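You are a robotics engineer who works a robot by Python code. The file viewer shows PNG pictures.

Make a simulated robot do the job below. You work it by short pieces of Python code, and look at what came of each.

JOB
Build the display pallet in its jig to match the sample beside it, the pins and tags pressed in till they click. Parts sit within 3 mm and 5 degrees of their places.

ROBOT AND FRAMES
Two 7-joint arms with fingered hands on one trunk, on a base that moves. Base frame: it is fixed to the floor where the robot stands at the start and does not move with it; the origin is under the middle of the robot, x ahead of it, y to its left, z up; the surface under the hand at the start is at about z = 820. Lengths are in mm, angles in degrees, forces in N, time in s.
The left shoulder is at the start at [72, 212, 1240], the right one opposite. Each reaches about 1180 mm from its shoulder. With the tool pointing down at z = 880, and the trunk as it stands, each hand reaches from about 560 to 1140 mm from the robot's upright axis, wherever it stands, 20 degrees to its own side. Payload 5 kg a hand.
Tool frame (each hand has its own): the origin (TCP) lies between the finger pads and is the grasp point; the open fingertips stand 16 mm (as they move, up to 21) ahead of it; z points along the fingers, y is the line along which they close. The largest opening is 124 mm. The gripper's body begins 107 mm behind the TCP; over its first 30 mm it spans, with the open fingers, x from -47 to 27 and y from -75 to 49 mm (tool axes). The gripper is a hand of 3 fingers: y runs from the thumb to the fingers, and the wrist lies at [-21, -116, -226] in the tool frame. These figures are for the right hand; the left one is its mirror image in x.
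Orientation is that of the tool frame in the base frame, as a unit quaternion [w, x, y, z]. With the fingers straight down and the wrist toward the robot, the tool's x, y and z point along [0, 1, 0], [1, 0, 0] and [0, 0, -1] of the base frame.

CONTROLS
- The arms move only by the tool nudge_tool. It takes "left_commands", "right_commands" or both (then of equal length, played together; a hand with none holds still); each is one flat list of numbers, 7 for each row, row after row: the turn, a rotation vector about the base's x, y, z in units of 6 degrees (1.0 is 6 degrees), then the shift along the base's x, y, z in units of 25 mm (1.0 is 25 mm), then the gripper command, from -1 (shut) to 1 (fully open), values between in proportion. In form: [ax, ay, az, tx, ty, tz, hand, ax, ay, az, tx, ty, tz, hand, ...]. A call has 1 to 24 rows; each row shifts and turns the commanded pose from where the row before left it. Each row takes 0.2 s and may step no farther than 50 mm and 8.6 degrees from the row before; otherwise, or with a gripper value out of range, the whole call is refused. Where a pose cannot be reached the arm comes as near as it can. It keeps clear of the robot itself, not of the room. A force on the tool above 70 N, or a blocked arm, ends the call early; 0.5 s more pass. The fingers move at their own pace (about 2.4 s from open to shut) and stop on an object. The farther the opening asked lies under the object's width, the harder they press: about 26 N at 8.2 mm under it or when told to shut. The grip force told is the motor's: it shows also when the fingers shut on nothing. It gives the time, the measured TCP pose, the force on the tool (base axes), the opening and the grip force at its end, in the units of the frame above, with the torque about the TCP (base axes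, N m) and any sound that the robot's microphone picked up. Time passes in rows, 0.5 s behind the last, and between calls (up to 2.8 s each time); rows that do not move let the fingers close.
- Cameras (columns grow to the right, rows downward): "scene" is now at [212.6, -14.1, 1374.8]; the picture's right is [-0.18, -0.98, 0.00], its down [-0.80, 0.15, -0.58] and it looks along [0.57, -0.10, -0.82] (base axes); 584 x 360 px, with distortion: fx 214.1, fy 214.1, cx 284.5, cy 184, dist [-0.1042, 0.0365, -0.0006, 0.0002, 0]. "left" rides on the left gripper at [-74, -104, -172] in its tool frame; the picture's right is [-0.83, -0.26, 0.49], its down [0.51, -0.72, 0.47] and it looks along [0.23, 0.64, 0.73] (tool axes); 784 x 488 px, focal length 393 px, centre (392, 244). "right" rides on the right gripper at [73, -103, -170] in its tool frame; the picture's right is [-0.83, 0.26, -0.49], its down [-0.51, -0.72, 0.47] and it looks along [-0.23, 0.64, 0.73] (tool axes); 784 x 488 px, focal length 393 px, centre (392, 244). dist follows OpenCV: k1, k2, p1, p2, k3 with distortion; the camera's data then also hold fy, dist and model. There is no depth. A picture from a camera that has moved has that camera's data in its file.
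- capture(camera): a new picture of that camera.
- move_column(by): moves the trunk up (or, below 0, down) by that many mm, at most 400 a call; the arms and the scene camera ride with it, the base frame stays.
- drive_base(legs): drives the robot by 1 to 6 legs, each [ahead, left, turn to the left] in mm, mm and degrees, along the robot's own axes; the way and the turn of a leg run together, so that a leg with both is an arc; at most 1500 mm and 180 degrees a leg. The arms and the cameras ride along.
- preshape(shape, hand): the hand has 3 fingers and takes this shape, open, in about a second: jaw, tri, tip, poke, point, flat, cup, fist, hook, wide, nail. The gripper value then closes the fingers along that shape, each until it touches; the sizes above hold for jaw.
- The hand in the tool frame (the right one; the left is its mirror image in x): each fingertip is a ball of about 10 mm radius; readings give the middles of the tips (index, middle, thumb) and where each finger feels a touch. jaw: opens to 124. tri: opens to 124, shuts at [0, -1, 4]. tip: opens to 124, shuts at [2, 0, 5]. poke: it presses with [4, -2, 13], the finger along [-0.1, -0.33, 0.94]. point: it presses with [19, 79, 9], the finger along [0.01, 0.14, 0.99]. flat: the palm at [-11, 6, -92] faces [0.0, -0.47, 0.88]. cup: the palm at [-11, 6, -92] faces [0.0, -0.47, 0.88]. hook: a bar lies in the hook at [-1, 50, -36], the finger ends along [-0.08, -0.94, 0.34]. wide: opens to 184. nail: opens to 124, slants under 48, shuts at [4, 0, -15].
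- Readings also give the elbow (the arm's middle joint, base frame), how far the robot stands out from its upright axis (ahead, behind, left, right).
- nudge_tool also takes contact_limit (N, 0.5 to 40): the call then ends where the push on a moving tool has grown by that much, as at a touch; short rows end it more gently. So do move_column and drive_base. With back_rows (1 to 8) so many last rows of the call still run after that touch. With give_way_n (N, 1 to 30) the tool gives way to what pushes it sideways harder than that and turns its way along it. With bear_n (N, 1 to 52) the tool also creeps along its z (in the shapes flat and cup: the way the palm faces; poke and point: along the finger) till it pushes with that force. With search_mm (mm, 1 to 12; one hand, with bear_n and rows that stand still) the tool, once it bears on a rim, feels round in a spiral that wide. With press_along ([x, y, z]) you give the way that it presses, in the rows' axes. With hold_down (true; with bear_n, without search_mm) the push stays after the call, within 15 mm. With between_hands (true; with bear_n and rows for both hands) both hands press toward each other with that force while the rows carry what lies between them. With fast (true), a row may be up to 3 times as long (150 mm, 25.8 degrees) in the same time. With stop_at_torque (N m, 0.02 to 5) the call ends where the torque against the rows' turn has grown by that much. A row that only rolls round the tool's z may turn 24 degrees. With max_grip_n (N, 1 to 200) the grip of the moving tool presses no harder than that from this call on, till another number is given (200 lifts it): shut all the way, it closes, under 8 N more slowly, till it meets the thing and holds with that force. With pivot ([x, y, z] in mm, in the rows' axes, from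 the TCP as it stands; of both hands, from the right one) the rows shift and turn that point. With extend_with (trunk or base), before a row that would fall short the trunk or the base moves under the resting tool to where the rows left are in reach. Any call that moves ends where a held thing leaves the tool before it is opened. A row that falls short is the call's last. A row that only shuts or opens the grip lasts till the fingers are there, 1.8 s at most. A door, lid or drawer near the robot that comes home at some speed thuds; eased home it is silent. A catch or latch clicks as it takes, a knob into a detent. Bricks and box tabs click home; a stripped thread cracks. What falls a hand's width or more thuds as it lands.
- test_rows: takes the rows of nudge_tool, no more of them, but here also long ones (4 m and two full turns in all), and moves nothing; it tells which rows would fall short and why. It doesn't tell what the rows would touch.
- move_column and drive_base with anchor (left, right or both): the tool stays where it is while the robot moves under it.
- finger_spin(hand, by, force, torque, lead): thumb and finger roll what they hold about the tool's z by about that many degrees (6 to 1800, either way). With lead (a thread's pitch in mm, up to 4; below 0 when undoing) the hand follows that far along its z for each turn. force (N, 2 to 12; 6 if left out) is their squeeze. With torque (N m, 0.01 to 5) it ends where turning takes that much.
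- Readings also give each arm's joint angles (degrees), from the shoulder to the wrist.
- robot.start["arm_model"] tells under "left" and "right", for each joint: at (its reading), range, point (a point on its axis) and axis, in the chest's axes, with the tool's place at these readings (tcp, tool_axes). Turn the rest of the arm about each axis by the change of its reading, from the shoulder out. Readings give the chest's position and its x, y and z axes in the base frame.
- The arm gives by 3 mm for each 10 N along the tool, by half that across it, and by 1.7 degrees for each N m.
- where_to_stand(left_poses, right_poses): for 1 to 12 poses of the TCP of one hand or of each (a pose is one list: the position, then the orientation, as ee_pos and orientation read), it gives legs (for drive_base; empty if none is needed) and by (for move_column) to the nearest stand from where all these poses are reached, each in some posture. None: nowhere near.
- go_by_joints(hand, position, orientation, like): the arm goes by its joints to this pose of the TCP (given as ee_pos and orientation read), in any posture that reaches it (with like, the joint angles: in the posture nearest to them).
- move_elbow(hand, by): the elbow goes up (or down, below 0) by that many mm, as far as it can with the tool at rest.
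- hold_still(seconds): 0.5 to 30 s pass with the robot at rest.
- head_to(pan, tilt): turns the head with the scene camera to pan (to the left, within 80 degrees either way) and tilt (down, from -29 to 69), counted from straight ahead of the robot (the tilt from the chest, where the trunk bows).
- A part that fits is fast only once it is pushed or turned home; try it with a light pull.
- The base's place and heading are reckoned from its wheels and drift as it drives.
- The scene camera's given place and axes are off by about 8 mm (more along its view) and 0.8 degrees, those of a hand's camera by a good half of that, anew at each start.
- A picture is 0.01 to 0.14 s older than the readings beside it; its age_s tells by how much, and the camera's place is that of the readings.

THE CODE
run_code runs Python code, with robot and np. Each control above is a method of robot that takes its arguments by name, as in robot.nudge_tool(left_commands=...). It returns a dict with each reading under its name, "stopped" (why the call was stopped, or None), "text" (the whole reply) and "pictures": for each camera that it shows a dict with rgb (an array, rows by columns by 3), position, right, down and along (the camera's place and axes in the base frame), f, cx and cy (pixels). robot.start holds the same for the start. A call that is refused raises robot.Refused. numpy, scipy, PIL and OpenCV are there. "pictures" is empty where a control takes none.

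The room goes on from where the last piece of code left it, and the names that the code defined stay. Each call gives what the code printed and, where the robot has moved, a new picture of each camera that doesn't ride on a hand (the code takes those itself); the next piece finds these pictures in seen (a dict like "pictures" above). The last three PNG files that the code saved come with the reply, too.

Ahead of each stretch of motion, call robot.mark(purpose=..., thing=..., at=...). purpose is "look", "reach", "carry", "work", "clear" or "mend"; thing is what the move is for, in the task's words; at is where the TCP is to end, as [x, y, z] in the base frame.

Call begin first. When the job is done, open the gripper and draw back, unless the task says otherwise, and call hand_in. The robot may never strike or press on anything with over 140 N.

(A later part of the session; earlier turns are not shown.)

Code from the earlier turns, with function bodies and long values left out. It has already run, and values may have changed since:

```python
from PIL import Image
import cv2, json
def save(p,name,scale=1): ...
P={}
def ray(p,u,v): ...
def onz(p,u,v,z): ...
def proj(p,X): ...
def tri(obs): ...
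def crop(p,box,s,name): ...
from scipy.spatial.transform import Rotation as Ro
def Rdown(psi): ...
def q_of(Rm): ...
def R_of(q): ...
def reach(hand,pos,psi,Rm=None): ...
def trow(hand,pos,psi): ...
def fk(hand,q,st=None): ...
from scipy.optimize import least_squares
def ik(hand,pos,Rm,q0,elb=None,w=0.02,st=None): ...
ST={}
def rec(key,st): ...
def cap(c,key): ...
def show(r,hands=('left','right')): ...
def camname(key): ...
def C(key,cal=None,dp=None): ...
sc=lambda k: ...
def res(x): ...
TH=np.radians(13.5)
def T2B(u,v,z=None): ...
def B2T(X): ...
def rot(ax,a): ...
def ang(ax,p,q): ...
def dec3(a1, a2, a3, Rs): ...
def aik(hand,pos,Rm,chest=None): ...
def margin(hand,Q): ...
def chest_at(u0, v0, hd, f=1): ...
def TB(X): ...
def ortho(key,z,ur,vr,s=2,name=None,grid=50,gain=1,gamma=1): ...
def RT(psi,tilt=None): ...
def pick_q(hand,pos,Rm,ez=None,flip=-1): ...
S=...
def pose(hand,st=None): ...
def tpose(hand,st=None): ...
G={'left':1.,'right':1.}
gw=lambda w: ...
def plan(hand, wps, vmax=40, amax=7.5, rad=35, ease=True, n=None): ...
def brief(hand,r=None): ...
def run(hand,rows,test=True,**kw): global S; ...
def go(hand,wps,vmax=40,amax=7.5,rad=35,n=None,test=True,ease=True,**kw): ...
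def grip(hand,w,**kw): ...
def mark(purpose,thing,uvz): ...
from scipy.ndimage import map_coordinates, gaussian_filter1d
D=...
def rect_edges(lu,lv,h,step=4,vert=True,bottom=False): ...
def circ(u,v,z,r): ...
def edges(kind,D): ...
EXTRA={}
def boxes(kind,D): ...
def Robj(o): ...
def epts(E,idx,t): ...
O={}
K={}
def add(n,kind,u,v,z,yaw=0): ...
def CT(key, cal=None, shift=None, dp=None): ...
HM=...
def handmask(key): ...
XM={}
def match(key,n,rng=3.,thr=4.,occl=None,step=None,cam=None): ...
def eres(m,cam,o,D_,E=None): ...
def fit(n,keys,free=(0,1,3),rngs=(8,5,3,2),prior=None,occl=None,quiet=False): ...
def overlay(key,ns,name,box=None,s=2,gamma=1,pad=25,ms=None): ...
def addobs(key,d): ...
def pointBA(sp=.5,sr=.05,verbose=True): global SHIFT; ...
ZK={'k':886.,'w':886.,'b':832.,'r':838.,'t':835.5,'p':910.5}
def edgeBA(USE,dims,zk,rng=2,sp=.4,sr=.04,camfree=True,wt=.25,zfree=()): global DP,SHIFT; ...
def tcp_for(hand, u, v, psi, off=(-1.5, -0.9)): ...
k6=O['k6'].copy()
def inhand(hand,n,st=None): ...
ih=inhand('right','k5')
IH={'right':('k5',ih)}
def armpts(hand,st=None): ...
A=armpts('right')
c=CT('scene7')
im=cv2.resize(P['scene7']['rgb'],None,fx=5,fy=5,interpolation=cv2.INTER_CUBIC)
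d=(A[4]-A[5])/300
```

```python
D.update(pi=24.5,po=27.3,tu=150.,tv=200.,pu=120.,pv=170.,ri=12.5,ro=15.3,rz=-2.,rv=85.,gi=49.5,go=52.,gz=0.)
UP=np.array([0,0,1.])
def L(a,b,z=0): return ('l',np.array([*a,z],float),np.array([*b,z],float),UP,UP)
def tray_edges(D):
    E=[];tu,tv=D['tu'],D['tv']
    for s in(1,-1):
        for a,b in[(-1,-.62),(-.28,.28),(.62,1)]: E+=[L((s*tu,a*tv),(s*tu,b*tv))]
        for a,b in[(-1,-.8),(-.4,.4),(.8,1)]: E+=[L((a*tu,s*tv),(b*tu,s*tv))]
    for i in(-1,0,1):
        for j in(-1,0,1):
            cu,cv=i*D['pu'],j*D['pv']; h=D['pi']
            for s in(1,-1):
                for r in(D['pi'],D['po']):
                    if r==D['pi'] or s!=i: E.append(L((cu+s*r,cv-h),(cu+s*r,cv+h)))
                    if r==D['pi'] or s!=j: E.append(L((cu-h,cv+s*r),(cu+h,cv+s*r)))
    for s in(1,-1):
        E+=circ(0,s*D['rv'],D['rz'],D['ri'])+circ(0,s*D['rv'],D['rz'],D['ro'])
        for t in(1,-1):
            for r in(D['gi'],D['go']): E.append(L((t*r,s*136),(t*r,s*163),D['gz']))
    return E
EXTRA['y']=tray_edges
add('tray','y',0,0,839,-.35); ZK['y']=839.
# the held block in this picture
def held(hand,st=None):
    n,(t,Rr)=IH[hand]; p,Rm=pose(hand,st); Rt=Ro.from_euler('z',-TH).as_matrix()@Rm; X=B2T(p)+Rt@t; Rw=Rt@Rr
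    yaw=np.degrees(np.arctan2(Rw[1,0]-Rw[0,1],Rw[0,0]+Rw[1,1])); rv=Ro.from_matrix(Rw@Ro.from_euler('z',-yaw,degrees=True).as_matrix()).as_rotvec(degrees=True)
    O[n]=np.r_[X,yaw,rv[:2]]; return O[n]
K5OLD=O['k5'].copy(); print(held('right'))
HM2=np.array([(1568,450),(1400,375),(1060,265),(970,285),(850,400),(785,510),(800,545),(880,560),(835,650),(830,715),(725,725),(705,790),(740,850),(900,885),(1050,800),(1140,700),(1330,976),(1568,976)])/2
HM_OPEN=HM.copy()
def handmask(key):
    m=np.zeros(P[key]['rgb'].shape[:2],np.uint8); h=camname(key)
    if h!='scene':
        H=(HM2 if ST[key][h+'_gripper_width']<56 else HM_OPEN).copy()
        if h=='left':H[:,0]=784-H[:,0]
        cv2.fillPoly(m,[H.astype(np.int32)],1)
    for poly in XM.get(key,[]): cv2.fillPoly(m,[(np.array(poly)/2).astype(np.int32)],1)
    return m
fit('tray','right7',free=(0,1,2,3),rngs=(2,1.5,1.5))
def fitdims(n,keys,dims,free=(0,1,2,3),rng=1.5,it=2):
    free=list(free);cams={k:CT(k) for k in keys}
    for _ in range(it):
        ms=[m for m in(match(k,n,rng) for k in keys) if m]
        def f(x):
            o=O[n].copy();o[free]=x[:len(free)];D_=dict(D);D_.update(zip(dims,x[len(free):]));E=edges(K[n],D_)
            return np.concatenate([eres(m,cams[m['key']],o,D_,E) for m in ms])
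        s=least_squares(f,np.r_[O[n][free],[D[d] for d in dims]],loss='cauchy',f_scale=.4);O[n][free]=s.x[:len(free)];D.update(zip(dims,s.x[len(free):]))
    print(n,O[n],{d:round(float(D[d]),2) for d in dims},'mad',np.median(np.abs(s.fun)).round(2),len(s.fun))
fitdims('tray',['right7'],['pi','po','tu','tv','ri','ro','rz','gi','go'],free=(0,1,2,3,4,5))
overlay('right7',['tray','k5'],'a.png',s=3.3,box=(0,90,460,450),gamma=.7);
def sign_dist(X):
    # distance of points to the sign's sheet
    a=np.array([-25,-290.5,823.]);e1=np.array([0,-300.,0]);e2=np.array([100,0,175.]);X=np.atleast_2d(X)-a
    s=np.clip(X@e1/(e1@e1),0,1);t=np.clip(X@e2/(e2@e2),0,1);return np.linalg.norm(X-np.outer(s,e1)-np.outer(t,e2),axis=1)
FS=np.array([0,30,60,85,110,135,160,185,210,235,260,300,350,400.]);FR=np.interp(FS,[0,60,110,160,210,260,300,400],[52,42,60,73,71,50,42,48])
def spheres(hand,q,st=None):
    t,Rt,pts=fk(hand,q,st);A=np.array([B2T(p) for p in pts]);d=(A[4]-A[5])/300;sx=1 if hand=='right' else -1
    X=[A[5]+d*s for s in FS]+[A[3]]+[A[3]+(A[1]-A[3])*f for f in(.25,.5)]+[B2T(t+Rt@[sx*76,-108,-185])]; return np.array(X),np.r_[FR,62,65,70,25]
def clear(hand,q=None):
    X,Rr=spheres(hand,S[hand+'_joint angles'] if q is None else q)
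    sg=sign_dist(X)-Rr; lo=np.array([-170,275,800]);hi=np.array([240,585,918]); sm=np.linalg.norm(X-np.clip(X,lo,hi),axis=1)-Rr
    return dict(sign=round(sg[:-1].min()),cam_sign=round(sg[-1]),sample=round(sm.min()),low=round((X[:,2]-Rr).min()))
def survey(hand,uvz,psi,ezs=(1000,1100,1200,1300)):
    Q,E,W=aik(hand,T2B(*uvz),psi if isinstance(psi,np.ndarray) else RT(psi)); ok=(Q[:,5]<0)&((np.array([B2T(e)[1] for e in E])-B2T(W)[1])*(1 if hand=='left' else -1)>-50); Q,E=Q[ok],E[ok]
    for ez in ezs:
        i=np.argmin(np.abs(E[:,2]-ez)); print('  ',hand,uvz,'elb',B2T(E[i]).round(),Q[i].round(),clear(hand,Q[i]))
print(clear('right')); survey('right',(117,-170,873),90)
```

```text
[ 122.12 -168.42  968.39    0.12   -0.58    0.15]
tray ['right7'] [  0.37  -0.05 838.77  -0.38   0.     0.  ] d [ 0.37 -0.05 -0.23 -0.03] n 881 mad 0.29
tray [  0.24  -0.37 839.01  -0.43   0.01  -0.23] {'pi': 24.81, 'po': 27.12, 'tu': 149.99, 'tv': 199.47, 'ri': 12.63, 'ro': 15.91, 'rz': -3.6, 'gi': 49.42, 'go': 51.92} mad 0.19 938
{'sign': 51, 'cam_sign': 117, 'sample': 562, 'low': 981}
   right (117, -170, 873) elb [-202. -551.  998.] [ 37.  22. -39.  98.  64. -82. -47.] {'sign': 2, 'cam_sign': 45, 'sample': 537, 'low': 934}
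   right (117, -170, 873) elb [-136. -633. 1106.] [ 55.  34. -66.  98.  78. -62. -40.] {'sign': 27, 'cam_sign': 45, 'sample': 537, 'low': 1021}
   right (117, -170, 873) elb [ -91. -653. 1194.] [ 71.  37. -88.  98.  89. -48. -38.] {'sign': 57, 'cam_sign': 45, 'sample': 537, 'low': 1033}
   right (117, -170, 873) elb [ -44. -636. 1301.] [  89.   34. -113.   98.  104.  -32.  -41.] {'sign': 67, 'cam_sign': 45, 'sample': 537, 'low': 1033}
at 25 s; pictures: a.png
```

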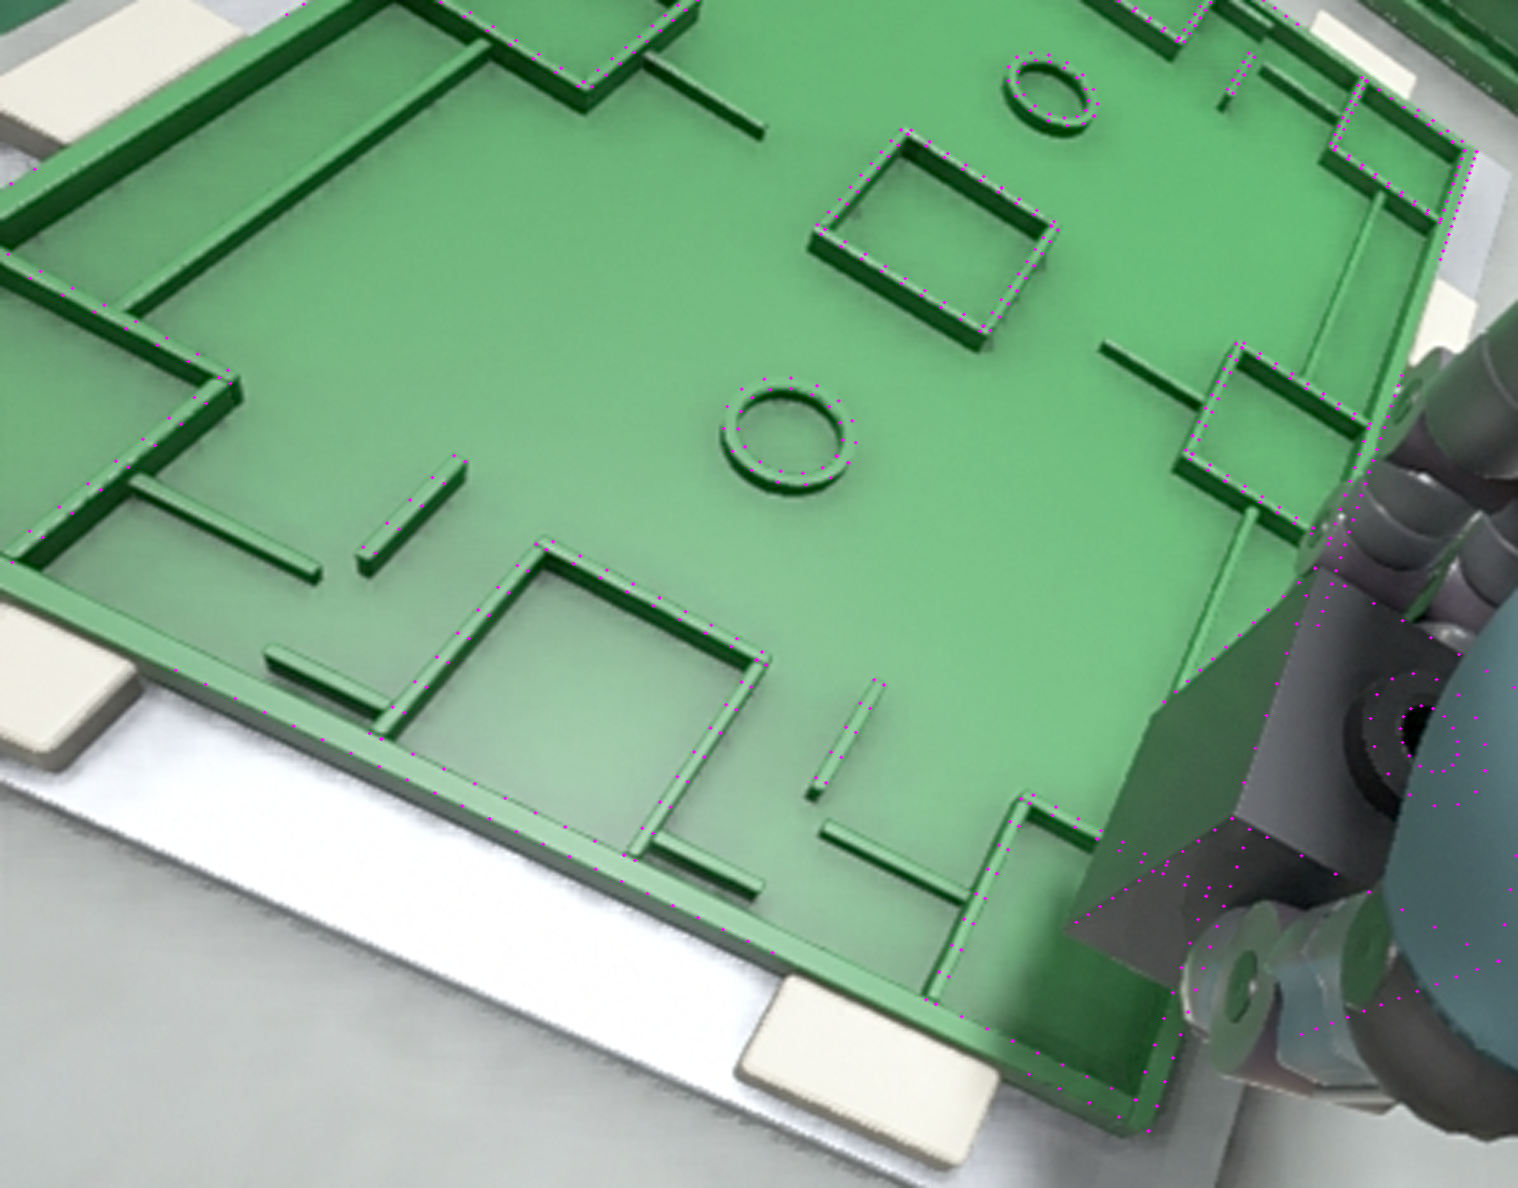

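```python
D['h']=65.
S=robot.move_elbow(hand='right',by=170); brief('right'); print(clear('right'))
def tray_xy(u,v):
    o=O['tray'];a=np.radians(o[3]); return o[:2]+np.array([np.cos(a)*u-np.sin(a)*v,np.sin(a)*u+np.cos(a)*v])
def tool_for(hand,u,v,ztop,yaw):
    # TCP (table) and R (base) that put the held thing upright at u,v,ztop,yaw
    n,(t,Rr)=IH[hand]; Rt=Ro.from_euler('z',yaw,degrees=True).as_matrix()@Rr.T
    return (*(np.array([u,v,ztop])-Rt@t),Ro.from_euler('z',TH).as_matrix()@Rt)
uv=tray_xy(120,-170)
go('right',[tool_for('right',*uv,839+65+7,O['tray'][3])],vmax=25); print(clear('right'))
cap('right','right8')
held('right'); o0=O['k5'].copy(); T0=O['tray'].copy()
fit('k5','right8',free=(0,1,3),rngs=(3,2,1.5)); fit('tray','right8',free=(0,1,2,3),rngs=(3,2,1.5))
print('pocket',tray_xy(120,-170))
overlay('right8',['tray','k5'],'a.png',s=4,box=(200,200,460,470),gamma=.6);
```

```text
t=26.3 right uvz,psi [ 118.1 -167.2  948.3   89.9] tilt 0.4 F [-0.6 -1.2 -1.5] T [0.01, -0.05, 0.0] w 42.2 g 13.7 q [ 71  38 -79 103  87 -56 -33] elb [ -91 -658 1200] stop=None
    right_touch: [[8.3, 22.6, 5.4], [-14.8, 23.1, 5.2], [-0.9, -24.5, 3.0]]
{'sign': 108, 'cam_sign': 116, 'sample': 562, 'low': 1106}
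t=27.5 right uvz,psi [ 115.7 -171.9  893.1   89.5] tilt 0.6 F [ 0.3  0.4 -0.8] T [0.01, 0.03, -0.02] w 42.2 g 13.6 q [ 67  38 -80 100  86 -52 -37] elb [-105 -658 1173] stop=None
    right_touch: [[7.6, 23.2, 5.0], [-16.0, 23.0, 4.8], [-0.4, -25.2, 3.8]]
    right joints allow a turn about the tool's z of: [130.0, -160.0]
{'sign': 63, 'cam_sign': 63, 'sample': 547, 'low': 1052}
k5 ['right8'] [ 118.3  -171.74  912.39   -0.42    0.22    0.06] d [-0.64  1.07  0.15] n 102 mad 0.15
tray ['right8'] [ -0.61   0.33 839.37  -0.48   0.01  -0.23] d [-0.85  0.7   0.36 -0.05] n 856 mad 0.22
pocket [ 117.96 -170.67]
at 28 s; pictures: scene, a.png
```

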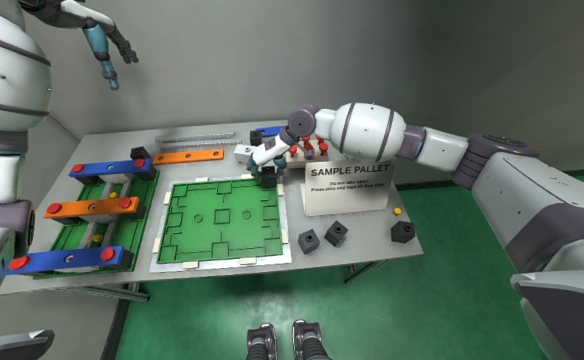

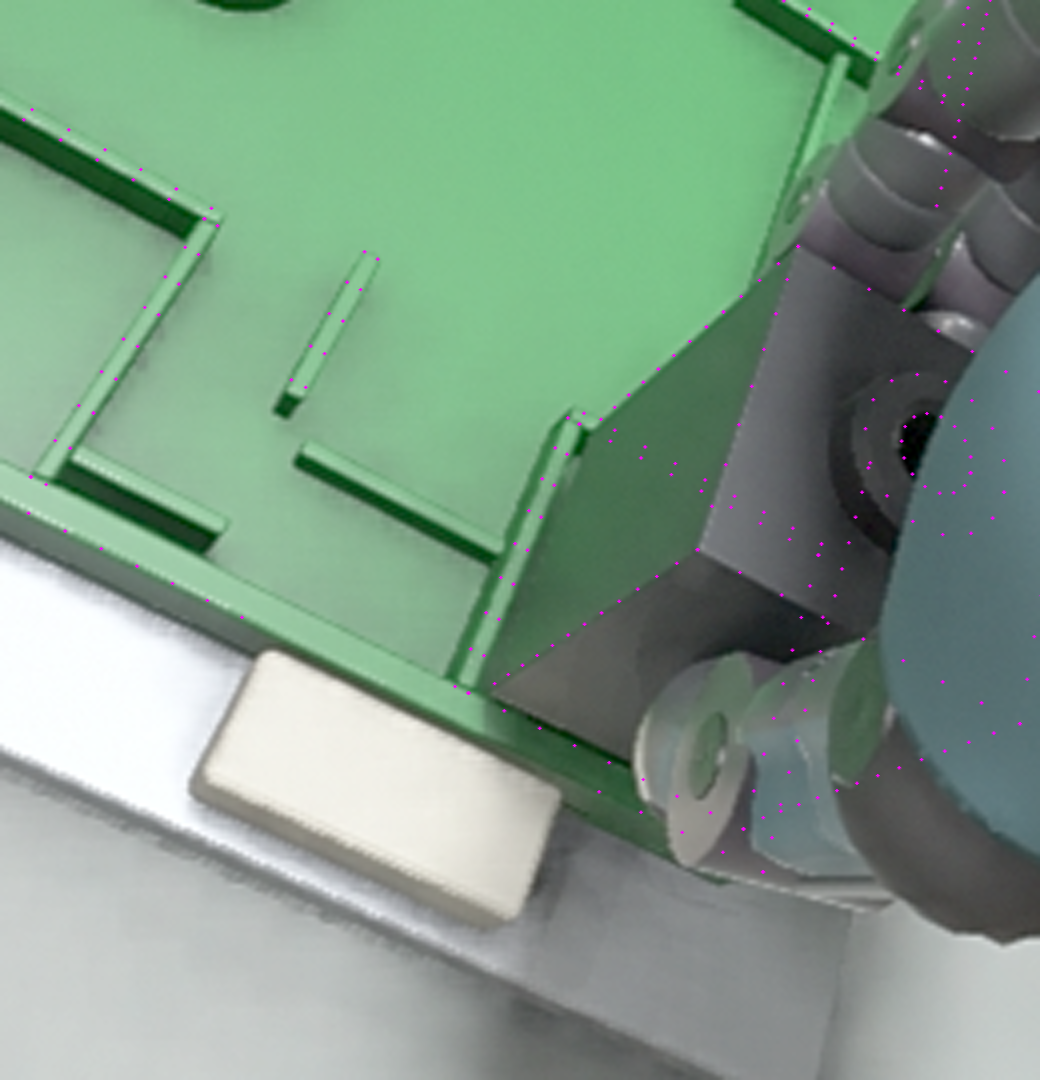

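```python
def rel(hand,steps,w=None,**kw):
    # steps: (du,dv,dz[,dyaw[,rx,ry]]) in table axes
    rows=[];g=G[hand] if w is None else gw(w)
    Rz=Ro.from_euler('z',TH).as_matrix()
    for s in steps:
        s=list(s)+[0]*(6-len(s)); rows.append(np.r_[Rz@[s[4],s[5],s[3]]/6,Rz@s[:3]/25,g])
    return run(hand,rows,**kw)
rel('right',[(-.35,1.07,-3),(0,0,-4),(0,0,-4),(0,0,-4),(0,0,-3),(0,0,-2),(0,0,-2)],contact_limit=6)
cap('right','right9'); held('right'); fit('k5','right9',free=(0,1,2,3),rngs=(3,2,1.5)); fit('tray','right9',free=(0,1,2,3),rngs=(3,2,1.5));print('pocket',tray_xy(120,-170))
crop(P['right9'],(250,220,460,440),4,'a.png')
```

```text
t=29.3 right uvz,psi [ 116.1 -170.7  879.    89.5] tilt 0.6 F [ 0.3  0.9 -0.3] T [0.02, 0.03, 0.04] w 42.6 g 13.8 q [ 66  37 -80  99  86 -52 -38] elb [-105 -651 1166] stop=stopped in row 7 (right hand): the force on the tool changed by as much as was asked; the commanded pose now lies on the row's line, as far along as the tool got
    right_touch: [[7.7, 23.4, 5.6], [-14.8, 22.0, 4.1], [0.6, -26.0, 2.8]]
    right joints allow a turn about the tool's z of: [130.0, -160.0]
    stopped in row 7 (right hand): the force on the tool changed by as much as was asked; the commanded pose now lies on the row's line, as far along as the tool got
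k5 ['right9'] [ 118.75 -171.41  898.13   -0.79    0.22    0.06] d [-0.56  0.25 -0.16 -0.21] n 103 mad 0.16
tray ['right9'] [ -0.29  -0.66 839.06  -0.49   0.01  -0.23] d [ 0.32 -0.99 -0.3  -0.01] n 817 mad 0.23
pocket [ 118.24 -171.69]
at 29 s; pictures: scene, a.png
```

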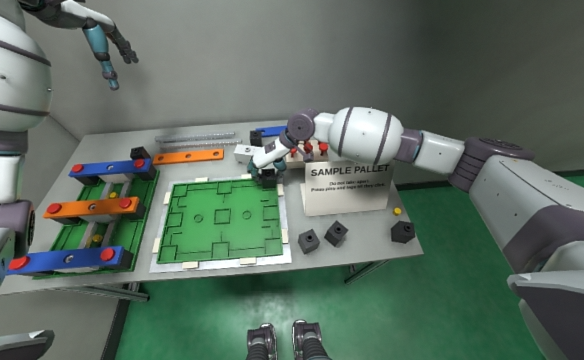

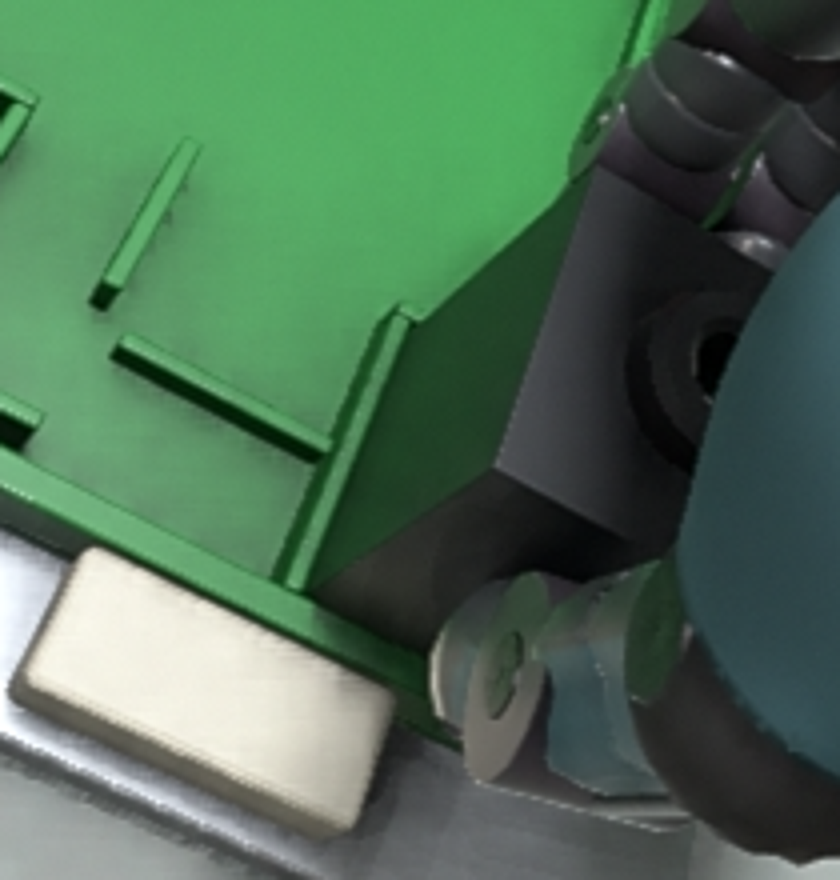

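```python
mark('clear','black block',(116,-171,935))
grip('right',70)
O['k5']=np.r_[tray_xy(120,-170),898.2,-.45,0,0]
o=O['k6'];psi=o[3]+90;uv=tcp_for('right',o[0],o[1],psi)
mark('reach','black block',(*uv,868))
go('right',[(116,-171,955),(-90,-240,965,85),(*uv,955,psi,72),(*uv,868,psi,72)],rad=45)
grip('right',36)
def measure_held(hand,n,key,free=(0,1,3),rngs=(5,3,2)):
    cap(hand,key); fit(n,key,free=free,rngs=rngs); IH[hand]=(n,inhand(hand,n)); print(' in hand',IH[hand][1][0],'rot',Ro.from_matrix(IH[hand][1][1]@np.diag([1,-1,-1])).as_euler('zyx',degrees=True))
measure_held('right','k6','right10')
overlay('right10',['k6','t2'],'a.png',s=2.5,gamma=.5);
```

```text
t=30.9 right uvz,psi [ 116.  -170.9  879.    89.5] tilt 0.6 F [-0.  -0.1 -0.2] T [0.02, 0.02, -0.01] w 69.1 g 0.0 q [ 66  37 -80  99  86 -52 -38] elb [-109 -658 1165] stop=None
    left_mean force: [-0.17, 0.11, -0.18]
    right_mean force: [0.05, 0.11, 0.46]
    right joints allow a turn about the tool's z of: [130.0, -160.0]
t=35.3 right uvz,psi [-132.2 -595.3  866.    73.1] tilt 0.2 F [-0.5  1.   0. ] T [0.0, -0.01, 0.0] w 70.5 g 0.0 q [ 53  94 -89 119 117 -31 -78] elb [-448 -868 1372] stop=None
    right joints allow a turn about the tool's z of: [20.0, -160.0]
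t=36.7 right uvz,psi [-132.  -594.8  866.3   73.1] tilt 0.3 F [ 0.  -0.7  0.1] T [0.0, 0.01, 0.02] w 42.5 g 24.1 q [ 53  94 -89 119 117 -31 -78] elb [-448 -868 1372] stop=None
    left_mean force: [-0.02, 0.07, 0.03]
    right_mean force: [0.07, 0.02, 0.07]
    right_touch: [[8.6, 23.8, 4.8], [-16.1, 23.3, 4.4], [0.4, -23.9, 2.3]]
    right joints allow a turn about the tool's z of: [20.0, -160.0]
k6 ['right10'] [-130.66 -597.52  886.79  -16.98    0.      0.  ] d [-0.01  0.23  0.25] n 112 mad 0.18
 in hand [ -2.11  -2.11 -20.5 ] rot [-179.96    0.11    0.23]
at 37 s; pictures: scene, a.png
```

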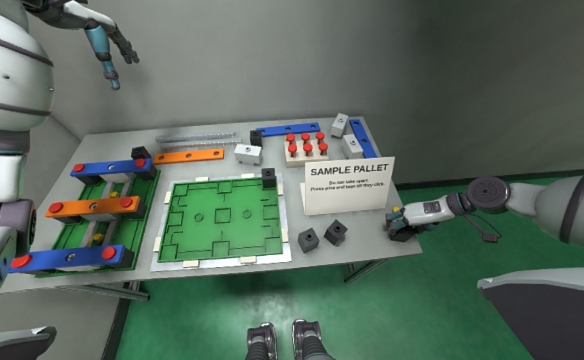

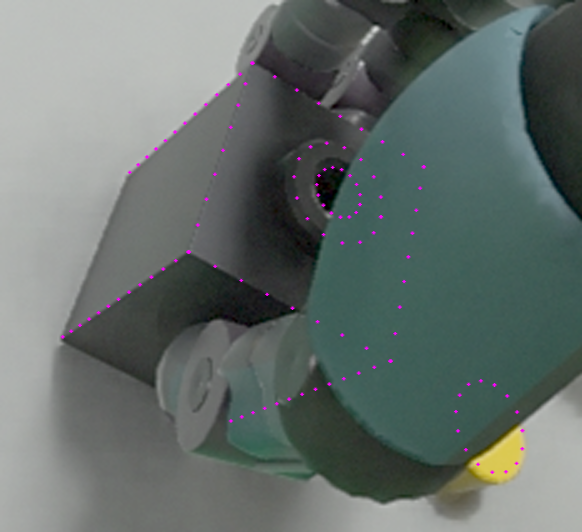

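```python
HE={}
for h in('right','left'):
    ts=[];Rs=[]
    for k in P:
        if camname(k)!=h: continue
        p,Rm=pose(h,ST[k]);q=P[k];ts.append(Rm.T@(q['position']-p));Rs.append(Rm.T@np.stack([q['right'],q['down'],q['along']],1))
    ts=np.array(ts);Rr=Ro.from_matrix(Rs);HE[h]=(np.median(ts,0),Rr.mean().as_matrix());print(h,ts.round(1).tolist(),np.degrees((Rr*Rr.mean().inv()).magnitude()))
RZ=Ro.from_euler('z',-TH).as_matrix()
def pic_tool(key):
    h=camname(key);q=P[key];Rm=Ro.from_matrix(np.stack([q['right'],q['down'],q['along']],1)).as_matrix()@HE[h][1].T; return B2T(q['position']-Rm@HE[h][0]),RZ@Rm
def inhand_pic(key,n):
    pt,Rt=pic_tool(key); return Rt.T@(O[n][:3]-pt),Rt.T@Robj(O[n])
def held(hand,key):
    n,(t,Rr)=IH[hand]; p,Rt=pic_tool(key); X=p+Rt@t; Rw=Rt@Rr
    yaw=np.degrees(np.arctan2(Rw[1,0]-Rw[0,1],Rw[0,0]+Rw[1,1])); rv=Ro.from_matrix(Rw@Ro.from_euler('z',-yaw,degrees=True).as_matrix()).as_rotvec(degrees=True)
    O[n]=np.r_[X,yaw,rv[:2]]; return O[n]
def measure_held(hand,n,key,free=(0,1,3),rngs=(5,3,2),new=True,**kw):
    if new: cap(hand,key)
    fit(n,key,free=free,rngs=rngs,**kw); IH[hand]=(n,inhand_pic(key,n)); print(' in hand',IH[hand][1][0],'rot',Ro.from_matrix(IH[hand][1][1]@np.diag([1,-1,-1])).as_euler('zyx',degrees=True))
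measure_held('right','k6','right10',new=False)
TRAY=np.array([-.2,-.2,839.1,-.46,0,-.1]); O['tray']=TRAY.copy()
uv=tray_xy(-120,-170); tg=tool_for('right',*uv,839+66+6,TRAY[3])
survey('right',tg[:3],tg[3],(1100,1200,1300))
rows=plan('right',[(-132,-595,965),(tg[0],tg[1]-20,965,tg[3]),tg],rad=45)
print(robot.test_rows(right_commands=rows.ravel().tolist())['text'])
```

```text
right [[71.8, -102.0, -170.6], [73.9, -103.3, -170.3], [75.0, -103.1, -171.7], [73.3, -102.7, -169.3], [72.6, -103.6, -170.1], [72.7, -102.6, -168.7], [72.7, -102.2, -170.8], [73.5, -101.5, -170.3], [72.9, -102.3, -170.1], [72.5, -104.6, -171.0]] [0.05 0.14 0.07 0.09 0.13 0.11 0.15 0.12 0.19 0.13]
left [[-73.1, -103.0, -170.1], [-75.0, -104.1, -170.5], [-72.5, -105.4, -170.2]] [0.05 0.04 0.05]
k6 ['right10'] [-130.66 -597.52  886.79  -16.98    0.      0.  ] d [0. 0. 0.] n 112 mad 0.18
 in hand [ -1.68   0.15 -19.97] rot [179.94   0.1    0.16]
   right (np.float64(-123.2079629256729), np.float64(-169.31143495570507), np.float64(891.0247811093927)) elb [-225. -712. 1102.] [ 45.  46. -73. 131.  57. -59. -14.] {'sign': 162, 'cam_sign': 253, 'sample': 543, 'low': 1027}
   right (np.float64(-123.2079629256729), np.float64(-169.31143495570507), np.float64(891.0247811093927)) elb [-149. -718. 1201.] [ 68.  47. -99. 131.  56. -44.  -2.] {'sign': 159, 'cam_sign': 253, 'sample': 543, 'low': 1051}
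   right (np.float64(-123.2079629256729), np.float64(-169.31143495570507), np.float64(891.0247811093927)) elb [ -82. -687. 1303.] [  89.   41. -122.  131.   49.  -31.   15.] {'sign': 162, 'cam_sign': 253, 'sample': 543, 'low': 1051}
every row is in reach
right fingertips at the last pose, as now bent (base frame): [[528.0, -78.0, 888.0], [552.0, -71.0, 889.0], [551.0, -136.0, 890.0]]
at 37 s; pictures: scene
```

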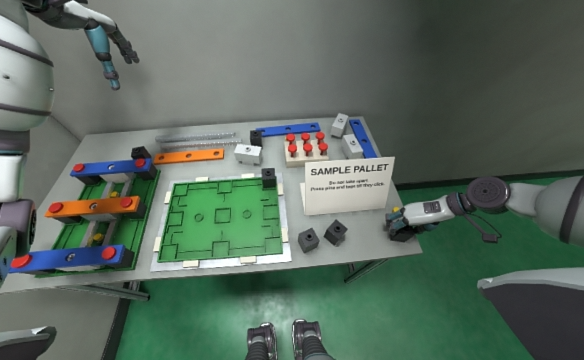

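```python
EST={h:pose(h) for h in('left','right')}
EST['right']=((EST['right'][0]+TB(pic_tool('right10')[0]))/2,EST['right'][1])
_pose=pose
def pose(hand,st=None): return EST[hand] if st is None else _pose(hand,st)
def resync(hands=('left','right')):
    for h in hands: EST[h]=_pose(h,S)
def run(hand,rows,test=True,**kw):
    global S
    rows=np.array(rows,float)
    for i in range(0,len(rows),24):
        ch=rows[i:i+24]; a={hand+'_commands':[float(x) for x in ch.ravel()]}
        if test:
            t=robot.test_rows(**a)
            if 'every row is in reach' not in t['text']: raise RuntimeError(t['text'])
        S=robot.nudge_tool(**a,**kw); G[hand]=float(ch[-1][6])
        p,Rm=EST[hand]
        for r_ in ch: p=p+r_[3:6]*25; Rm=Ro.from_rotvec(r_[:3]*6,degrees=True).as_matrix()@Rm
        pm,Rme=_pose(hand,S)
        if S['stopped'] or np.linalg.norm(pm-p)>4 or 'bear_n' in kw: EST[hand]=(pm,Rme)
        else: EST[hand]=(p+.4*(pm-p),Ro.from_rotvec(.6*Ro.from_matrix(Rme@Rm.T).as_rotvec()).as_matrix()@Rm)
        if S['stopped']: break
    resync([h for h in('left','right') if h!=hand]); brief(hand); return S
def brief(hand,r=None):
    r=S if r is None else r
    tp=tpose(hand,r); Rm=_pose(hand,r)[1]; F=RZ@np.array(r.get(hand+'_mean force',r[hand+'_wrist_force']))
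    s='t=%.1f %s %s tilt %.1f F %s w %.1f g %.1f q %s elb %s'%(r['time'],hand,tp.round(1),np.degrees(np.arccos(min(1,-Rm[2,2]))),F.round(1),r[hand+'_gripper_width'],r[hand+'_gripper_force'],np.round(r[hand+'_joint angles']).astype(int),B2T(r[hand+'_elbow']).round().astype(int))
    known={'stopped','text','time','pictures','trunk travel left (down, up)','robot x, y, heading','stands out','chest position','chest axes','head pan, tilt'}
    if r['stopped']: s+='\n    STOP '+r['stopped'][:90]
    for k in r:
        if k in known or 'joints allow' in k or k.startswith('stopped') or any(k==h+'_'+n for h in('left','right') for n in['ee_pos','orientation','wrist_force','torque','gripper_width','gripper_force','shape','fingertips','joint angles','elbow','mean force']): continue
        s+='\n    %s: %s'%(k,r[k])
    print(s)
NP=[10]
def nk(hand): NP[0]+=1; return hand+str(NP[0])
def align(hand,pu,pv,yaw0=0,free=(0,1,3),show='a.png',box=None,s=3,gamma=.6,also=()):
    n=IH[hand][0]; key=nk(hand); cap(hand,key); held(hand,key); O['tray']=TRAY.copy()
    fit(n,key,free=free,rngs=(3,2,1.5)); IH[hand]=(n,inhand_pic(key,n)); fit('tray',key,free=(0,1,2,3),rngs=(3,2,1.5),prior=[.3,.3,1,3])
    e=np.r_[tray_xy(pu,pv)-O[n][:2],(O['tray'][3]+yaw0-O[n][3]+45)%90-45]; print(key,'error to correct (du,dv,dyaw)',e,'top above rim %.1f'%(O[n][2]-O['tray'][2]))
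    if show: overlay(key,['tray',n,*also],show,s=s,box=box or ((200,200,470,470) if hand=='right' else (314,200,584,470)),gamma=gamma)
    return e
mark('carry','black block',(tg[0],tg[1],878))
go('right',[(-132,-595,965),(tg[0],tg[1]-20,965,tg[3]),tg],rad=45)
e=align('right',-120,-170)
```

```text
t=40.2 right [-122.6 -169.4  893.3   89.1] tilt 0.1 F [ 0.5 -0.1 -1. ] w 42.1 g 19.7 q [ 57  48 -85 132  57 -52  -8] elb [-187 -720 1147]
    right_touch: [[7.5, 23.3, 4.9], [-14.9, 23.6, 3.9], [-0.8, -24.2, 3.3]]
k6 ['right11'] [-120.42 -169.63  912.75   -1.19   -0.2     0.15] d [ 0.18 -0.07 -0.41] n 110 mad 0.17
tray ['right11'] [ -2.03   0.11 840.66  -0.44   0.    -0.1 ] d [-1.83  0.31  1.56  0.02] n 257 mad 0.19
right11 error to correct (du,dv,dyaw) [-2.9   0.66  0.75] top above rim 72.1
at 40 s; pictures: scene, a.png
```

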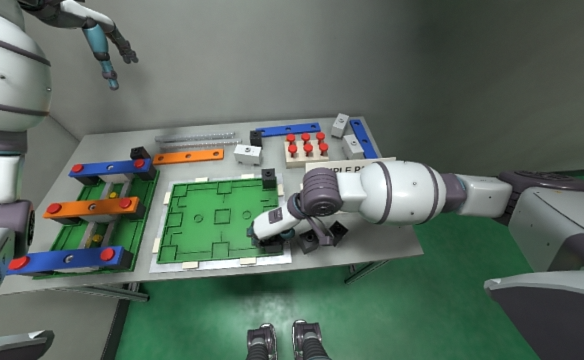

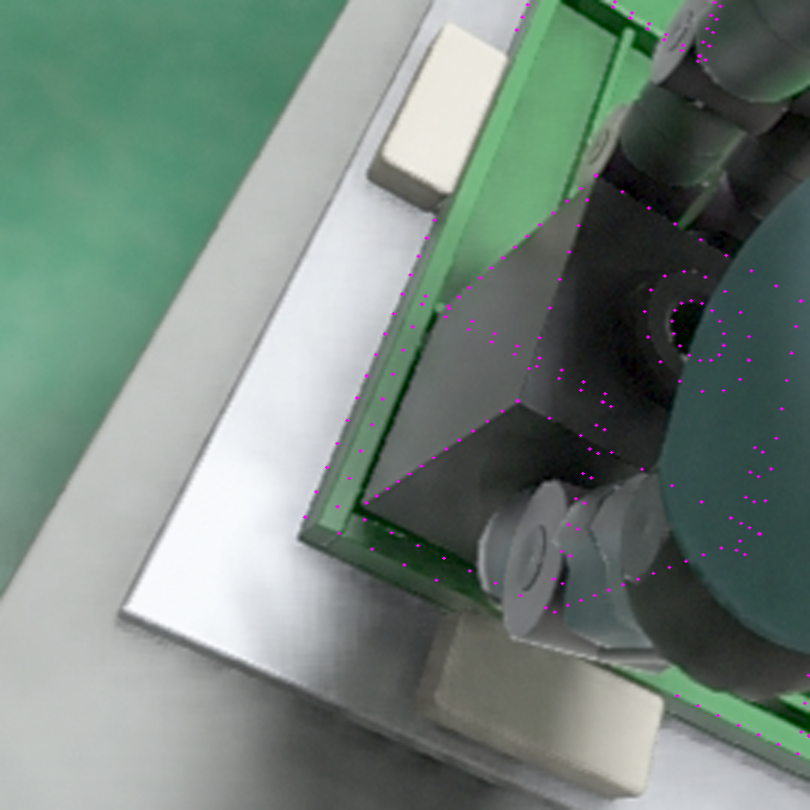

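```python
import inspect
D.update(rimh=14.,rz=-4.5,ri=12.6,ro=15.3)
def Ls(a,b,n,z=0,mode='side'): return ('l',np.array([*a,z],float),np.array([*b,z],float),UP,np.array([*n,0.]),mode)
def tray_edges(D):
    E=[];tu,tv,h=D['tu'],D['tv'],D['pi']
    for s in(1,-1):
        for a,b in[(-1,-.62),(-.28,.28),(.62,1)]:
            for z,md in[(0,'side'),(0,'sil'),(-D['rimh'],'bot')]: E+=[Ls((s*tu,a*tv),(s*tu,b*tv),(s,0),z,md)]
        for a,b in[(-1,-.8),(-.4,.4),(.8,1)]:
            for z,md in[(0,'side'),(0,'sil'),(-D['rimh'],'bot')]: E+=[Ls((a*tu,s*tv),(b*tu,s*tv),(0,s),z,md)]
        for t in(1,-1):
            E+=[Ls((s*(D['pu']+h),t*30),(s*(D['pu']+h),t*140),(-s,0)),Ls((t*55,s*(D['pv']+h)),(t*90,s*(D['pv']+h)),(0,-s))]
    for i in(-1,0,1):
        for j in(-1,0,1):
            cu,cv=i*D['pu'],j*D['pv']
            for s in(1,-1):
                for r,sg in((D['pi'],-1),(D['po'],1)):
                    if sg<0 or s!=i: E.append(Ls((cu+s*r,cv-h),(cu+s*r,cv+h),(sg*s,0)))
                    if sg<0 or s!=j: E.append(Ls((cu-h,cv+s*r),(cu+h,cv+s*r),(0,sg*s)))
    for s in(1,-1):
        for k in range(16):
            a=k*np.pi/8;n=np.array([np.cos(a),np.sin(a)]);t=np.array([-n[1],n[0]])
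            for r,sg in((D['ri'],-1),(D['ro'],1)): c=np.array([0,s*D['rv']])+n*r; E.append(Ls(c-t*2,c+t*2,n*sg,D['rz']))
        for t in(1,-1):
            for r,sg in((D['gi'],-1),(D['go'],1)): E.append(Ls((t*r,s*136),(t*r,s*163),(t*sg,0),D['gz']))
    return E
EXTRA['y']=tray_edges
def evis(e,Rm,o,c,ppm=None):
    mid=Rm@((e[1]+e[2])/2)+o[:3]; w=(c-mid)/np.linalg.norm(c-mid); d1,d2=(Rm@e[3])@w,(Rm@e[4])@w
    if len(e)>5: return d2<-0.01 if e[5]=='sil' else d2>0.15
    return max(d1,d2)>=0.03
def match(key,n,rng=3.,thr=4.,occl=None,step=None,cam=None):
    p=CT(key) if cam is None else cam; E=edges(K[n],D); o=O[n]; Rm=Robj(o); c=p['position']; idx=[];t=[];pol=[]
    for i,e in enumerate(E):
        ppm=p['f']/np.linalg.norm(Rm@e[1]+o[:3]-c); pv=np.zeros(3)
        if e[0]=='l':
            if not evis(e,Rm,o,c): continue
            Ln=np.linalg.norm(e[2]-e[1]); m=int(np.clip(Ln*ppm/4,2,40)); mg=min(.3,max(2.5/ppm,1.5)/Ln); tt=np.linspace(mg,1-mg,m)
            if len(e)>5 and e[5]=='side': pv=Rm@e[4]
        else: m=int(np.clip(6.28*e[2]*ppm/3,8,40)); tt=np.arange(m)/m
        idx+=[i]*m;t+=list(tt);pol+=[pv]*m
    if not idx: return None
    idx=np.array(idx);t=np.array(t);pol=np.array(pol); X=epts(E,idx,t)@Rm.T+o[:3]; X2=epts(E,idx,t+1e-3)@Rm.T+o[:3]
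    ok=(X-c)@p['along']>0.45*np.linalg.norm(X-c,axis=1)
    for m_ in (O if occl is None else occl):
        for bi,(lu,lv,d0,d1) in enumerate(boxes(K[m_],D)):
            if m_==n and bi==0: continue
            R2=Robj(O[m_]); a=(X-O[m_][:3])@R2; b=(c-O[m_][:3])@R2; d=b-a; ex=0 if m_==n else .6
            lo=np.array([-lu/2-ex,-lv/2-ex,-d1]);hi=np.array([lu/2+ex,lv/2+ex,-d0-.2])
            with np.errstate(all='ignore'): t1=(lo-a)/d;t2=(hi-a)/d
            tn=np.minimum(t1,t2).max(1);tf=np.maximum(t1,t2).min(1); ok&=~((tf>tn)&(tf>0.012)&(tn<1)&((tn>0.004)|(m_!=n)))
    uv=proj(p,X); T=proj(p,X2)-uv; T/=np.linalg.norm(T,axis=1)[:,None]+1e-12; Nn=np.c_[-T[:,1],T[:,0]]; H,Wd=p['rgb'].shape[:2]
    sgn=np.sign(np.round(np.sum((proj(p,X+pol)-uv)*Nn,1),6))
    ok&=(uv[:,0]>5)&(uv[:,0]<Wd-5)&(uv[:,1]>5)&(uv[:,1]<H-5); hm=handmask(key); ok[ok]=hm[uv[ok,1].astype(int),uv[ok,0].astype(int)]==0
    idx,t,uv,T,Nn,sgn=idx[ok],t[ok],uv[ok],T[ok],Nn[ok],sgn[ok]
    if not len(t): return None
    s=np.arange(-rng-1.5,rng+1.51,.25); pts=uv[:,None,None]+s[None,:,None,None]*Nn[:,None,None]+np.array([-1.2,0,1.2])[None,None,:,None]*T[:,None,None]-.5
    im=p['rgb'].astype(np.float32); prof=np.stack([map_coordinates(im[...,ch],[pts[...,1],pts[...,0]],order=1,mode='nearest').mean(2) for ch in range(3)],-1)
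    gd=gaussian_filter1d(prof,2.2,axis=1,order=1)*4; g=np.linalg.norm(gd,axis=2)
    pk=np.zeros_like(g,bool);pk[:,1:-1]=(g[:,1:-1]>=g[:,:-2])&(g[:,1:-1]>g[:,2:]); pk&=gd.sum(2)*sgn[:,None]<=0
    sc_=np.where(pk&(np.abs(s)<=rng),np.sqrt(g)*np.exp(-.5*(s/(rng*.8))**2),0); j=sc_.argmax(1); r_=np.arange(len(j)); good=(sc_[r_,j]>0)&(g[r_,j]>thr); j=np.clip(j,1,len(s)-2)
    den=g[r_,j-1]-2*g[r_,j]+g[r_,j+1]; off=s[j]+.25*np.where(den<0,.5*(g[r_,j-1]-g[r_,j+1])/np.minimum(den,-1e-9),0)
    if good.sum()<3: return None
    return dict(key=key,n=n,kind=K[n],idx=idx[good],t=t[good],uv=(uv+Nn*off[:,None])[good],N=Nn[good])
def overlay(key,ns,name,box=None,s=2,gamma=1,pad=25):
    p=CT(key); L=[]
    for n in ns:
        E=edges(K[n],D)
        for i,e in enumerate(E):
            if e[0]=='l' and not evis(e,Robj(O[n]),O[n],p['position']): continue
            m=16 if e[0]=='c' else int(np.clip(np.linalg.norm(e[2]-e[1])/5,2,60)); t=np.linspace(0,1,m); X=epts(E,np.full(m,i),t)@Robj(O[n]).T+O[n][:3]; X=X[(X-p['position'])@p['along']>.45*np.linalg.norm(X-p['position'],axis=1)]; L.append(proj(p,X))
    L=np.vstack(L); H,Wd=p['rgb'].shape[:2]
    if box is None: box=(int(max(0,L[:,0].min()-pad)),int(max(0,L[:,1].min()-pad)),int(min(Wd,L[:,0].max()+pad)),int(min(H,L[:,1].max()+pad)))
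    im=(255*(p['rgb'][box[1]:box[3],box[0]:box[2]]/255.)**gamma).astype(np.uint8); im=cv2.resize(im,None,fx=s,fy=s,interpolation=cv2.INTER_CUBIC)
    for u,v in (L-box[:2])*s-.5:
        if abs(u)<1e4 and abs(v)<1e4: cv2.circle(im,(int(round(u*16)),int(round(v*16))),18,(255,0,255),-1,cv2.LINE_AA,4)
    if name: Image.fromarray(im).save(name)
    return im
oth=[n for n in O if n not in('k5','k6')]
k5p=O['k5'].copy();k6p=O['k6'].copy();O['k6'][:3]=[-130,-597,887]
for key in('right7','right8','right9'):
    O['k5']=np.r_[{'right7':[122,-168.4,968.4],'right8':[118.3,-171.7,912.4],'right9':[118.7,-171.4,898.1]}[key],0,0,0]; O['tray']=TRAY.copy()
    fit('tray',key,free=(0,1,2,3),rngs=(3,2,1.5),quiet=True); fitdims('tray',[key],['pi','po','ri','ro','rz','gi','go','pu','pv','rv'],free=(0,1,3,4,5))
O['k5']=k5p;O['k6']=k6p
```

```text
tray [  0.17  -0.45 838.98  -0.44  -0.    -0.27] {'pi': 24.79, 'po': 27.18, 'ri': 12.78, 'ro': 15.38, 'rz': -4.25, 'gi': 49.21, 'go': -1091.45, 'pu': 120.09, 'pv': 169.84, 'rv': 85.09} mad 0.09 562
tray [ -0.67   0.21 839.26  -0.49  -0.05  -0.19] {'pi': 24.8, 'po': 27.13, 'ri': 12.42, 'ro': 15.36, 'rz': -4.12, 'gi': 49.2, 'go': 12.37, 'pu': 120.1, 'pv': 169.82, 'rv': 85.01} mad 0.1 485
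tray [ -0.33  -0.82 838.99  -0.51  -0.08  -0.21] {'pi': 24.82, 'po': 27.1, 'ri': 12.42, 'ro': 15.31, 'rz': -4.12, 'gi': 49.19, 'go': 13186.07, 'pu': 120.11, 'pv': 169.83, 'rv': 85.04} mad 0.1 458
at 40 s; pictures: none, as the robot has not moved
```

```python
D.update(go=51.7,pu=120.,pv=169.9,rv=85.,ri=12.5)
TRAY=np.array([-.25,-.35,839.1,-.48,0,-.2])
def align(hand,pu,pv,yaw0=0,free=(0,1,3),show='a.png',box=None,s=3,gamma=.6,also=(),key=None):
    n=IH[hand][0]
    if key is None: key=nk(hand); cap(hand,key)
    held(hand,key); O['tray']=TRAY.copy()
    fit(n,key,free=free,rngs=(3,2,1.5)); IH[hand]=(n,inhand_pic(key,n)); fit('tray',key,free=(0,1,2,3),rngs=(3,2,1.5),prior=[.3,.3,1,3])
    e=np.r_[tray_xy(pu,pv)-O[n][:2],(O['tray'][3]+yaw0-O[n][3]+45)%90-45]; print(key,'error to correct (du,dv,dyaw)',e,'top above rim %.1f'%(O[n][2]-O['tray'][2]))
    if show: overlay(key,['tray',n,*also],show,s=s,box=box or ((200,200,470,470) if hand=='right' else (314,200,584,470)),gamma=gamma)
    return e
e=align('right',-120,-170,key='right11')
```

```text
k6 ['right11'] [-120.43 -169.65  912.75   -1.21   -0.2     0.15] d [-0.01 -0.03 -0.02] n 113 mad 0.16
tray ['right11'] [  0.78  -0.01 840.74  -0.39   0.    -0.2 ] d [1.03 0.34 1.64 0.09] n 238 mad 0.21
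right11 error to correct (du,dv,dyaw) [0.07 0.46 0.82] top above rim 72.0
at 40 s; pictures: a.png
```

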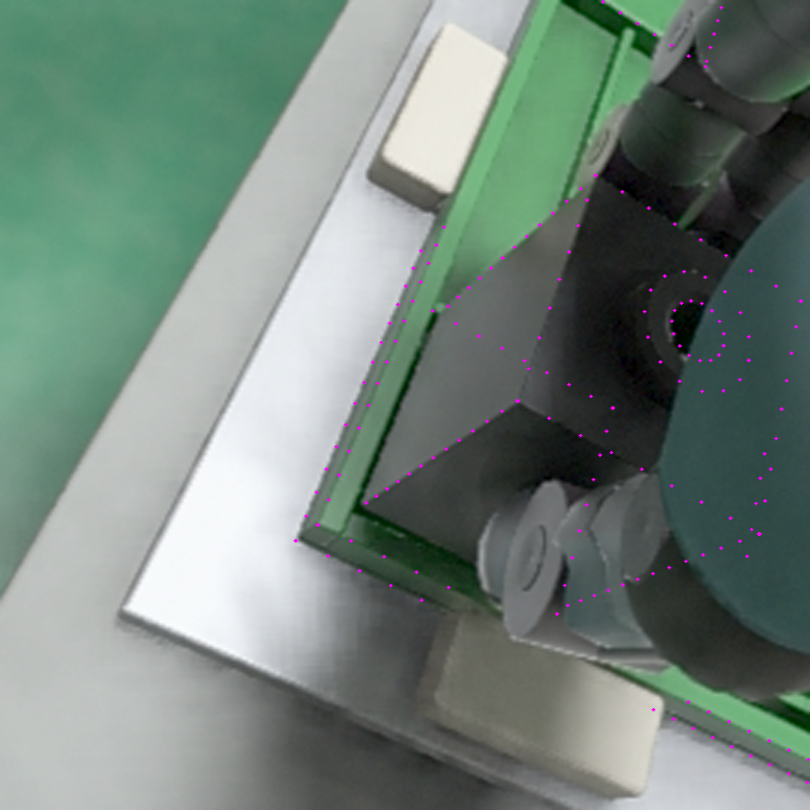

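```python
def lower(hand,e,dist,limit=6,first=2.5,step=4):
    st=[(e[0],e[1],-first,e[2])]; left=dist-first
    while left>0:
        d=step if left>7 else 2; st.append((0,0,-d)); left-=d
    return rel(hand,st,contact_limit=limit)
lower('right',[-.1,.46,.75],18)
e=align('right',-120,-170,free=(0,1,2,3),s=2)
```

```text
t=42.0 right [-123.2 -169.3  879.2   89.9] tilt 0.2 F [-0.7  0.8  0.5] w 41.9 g 20.2 q [ 56  47 -86 131  57 -51 -10] elb [-187 -718 1145]
    STOP stopped in row 6 (right hand): the force on the tool changed by as much as was asked; the 
    right_touch: [[8.8, 24.2, 4.9], [-14.6, 24.4, 4.1], [0.2, -24.3, 3.0]]
k6 ['right12'] [-122.97 -169.78  899.92   -0.6     0.02    0.14] d [-0.43 -0.5   0.66 -0.09] n 115 mad 0.21
tray ['right12'] [ -0.88  -0.64 840.82  -0.56   0.    -0.2 ] d [-0.63 -0.29  1.72 -0.08] n 238 mad 0.19
right12 error to correct (du,dv,dyaw) [0.44 0.32 0.05] top above rim 59.1
at 42 s; pictures: scene, a.png
```

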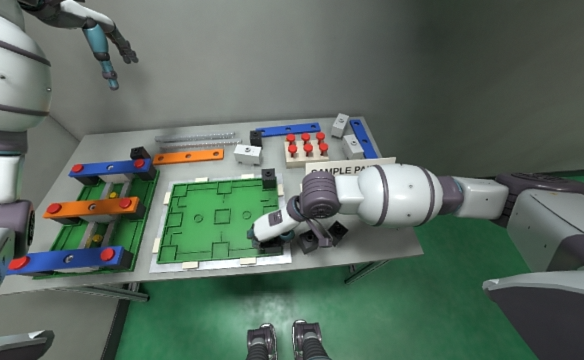

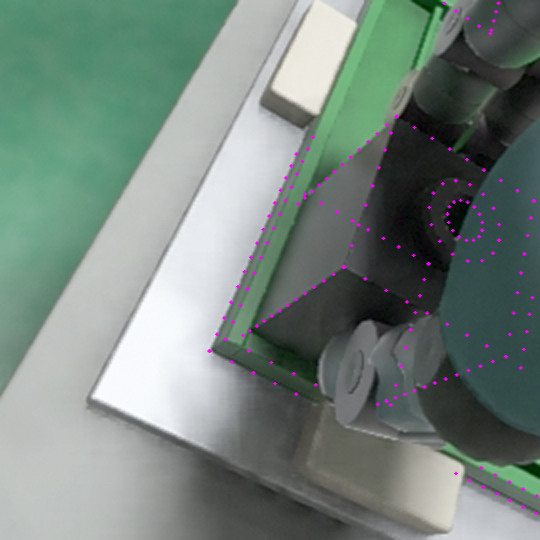

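```python
O['k6']=np.r_[tray_xy(-120,-170),898.4,-.45,0,0]; O['tray']=TRAY.copy()
crop(P['right7'],(370,0,560,130),8,'a.png')
crop(P['right4'],(540,430,620,488),12,'b.png')
crop(P['right3'],(180,270,240,320),12,'c.png')
print(tri([(CT('right7'),913/2,105/2),(CT('scene3'),340/3,584/3),(CT('right5'),1342/2,362/2)]))
print(tri([(CT('right7'),1040/2,160/2),(CT('left2'),970/2,835/2),(CT('left0'),883/2,794/2)]))
```

```text
(array([117.1 , 423.63, 844.49]), [2.5, 0.1, 2.5])
(array([203.7 , 308.19, 914.48]), [0.0, 0.2, 0.2])
at 42 s; pictures: a.png, b.png, c.png
```

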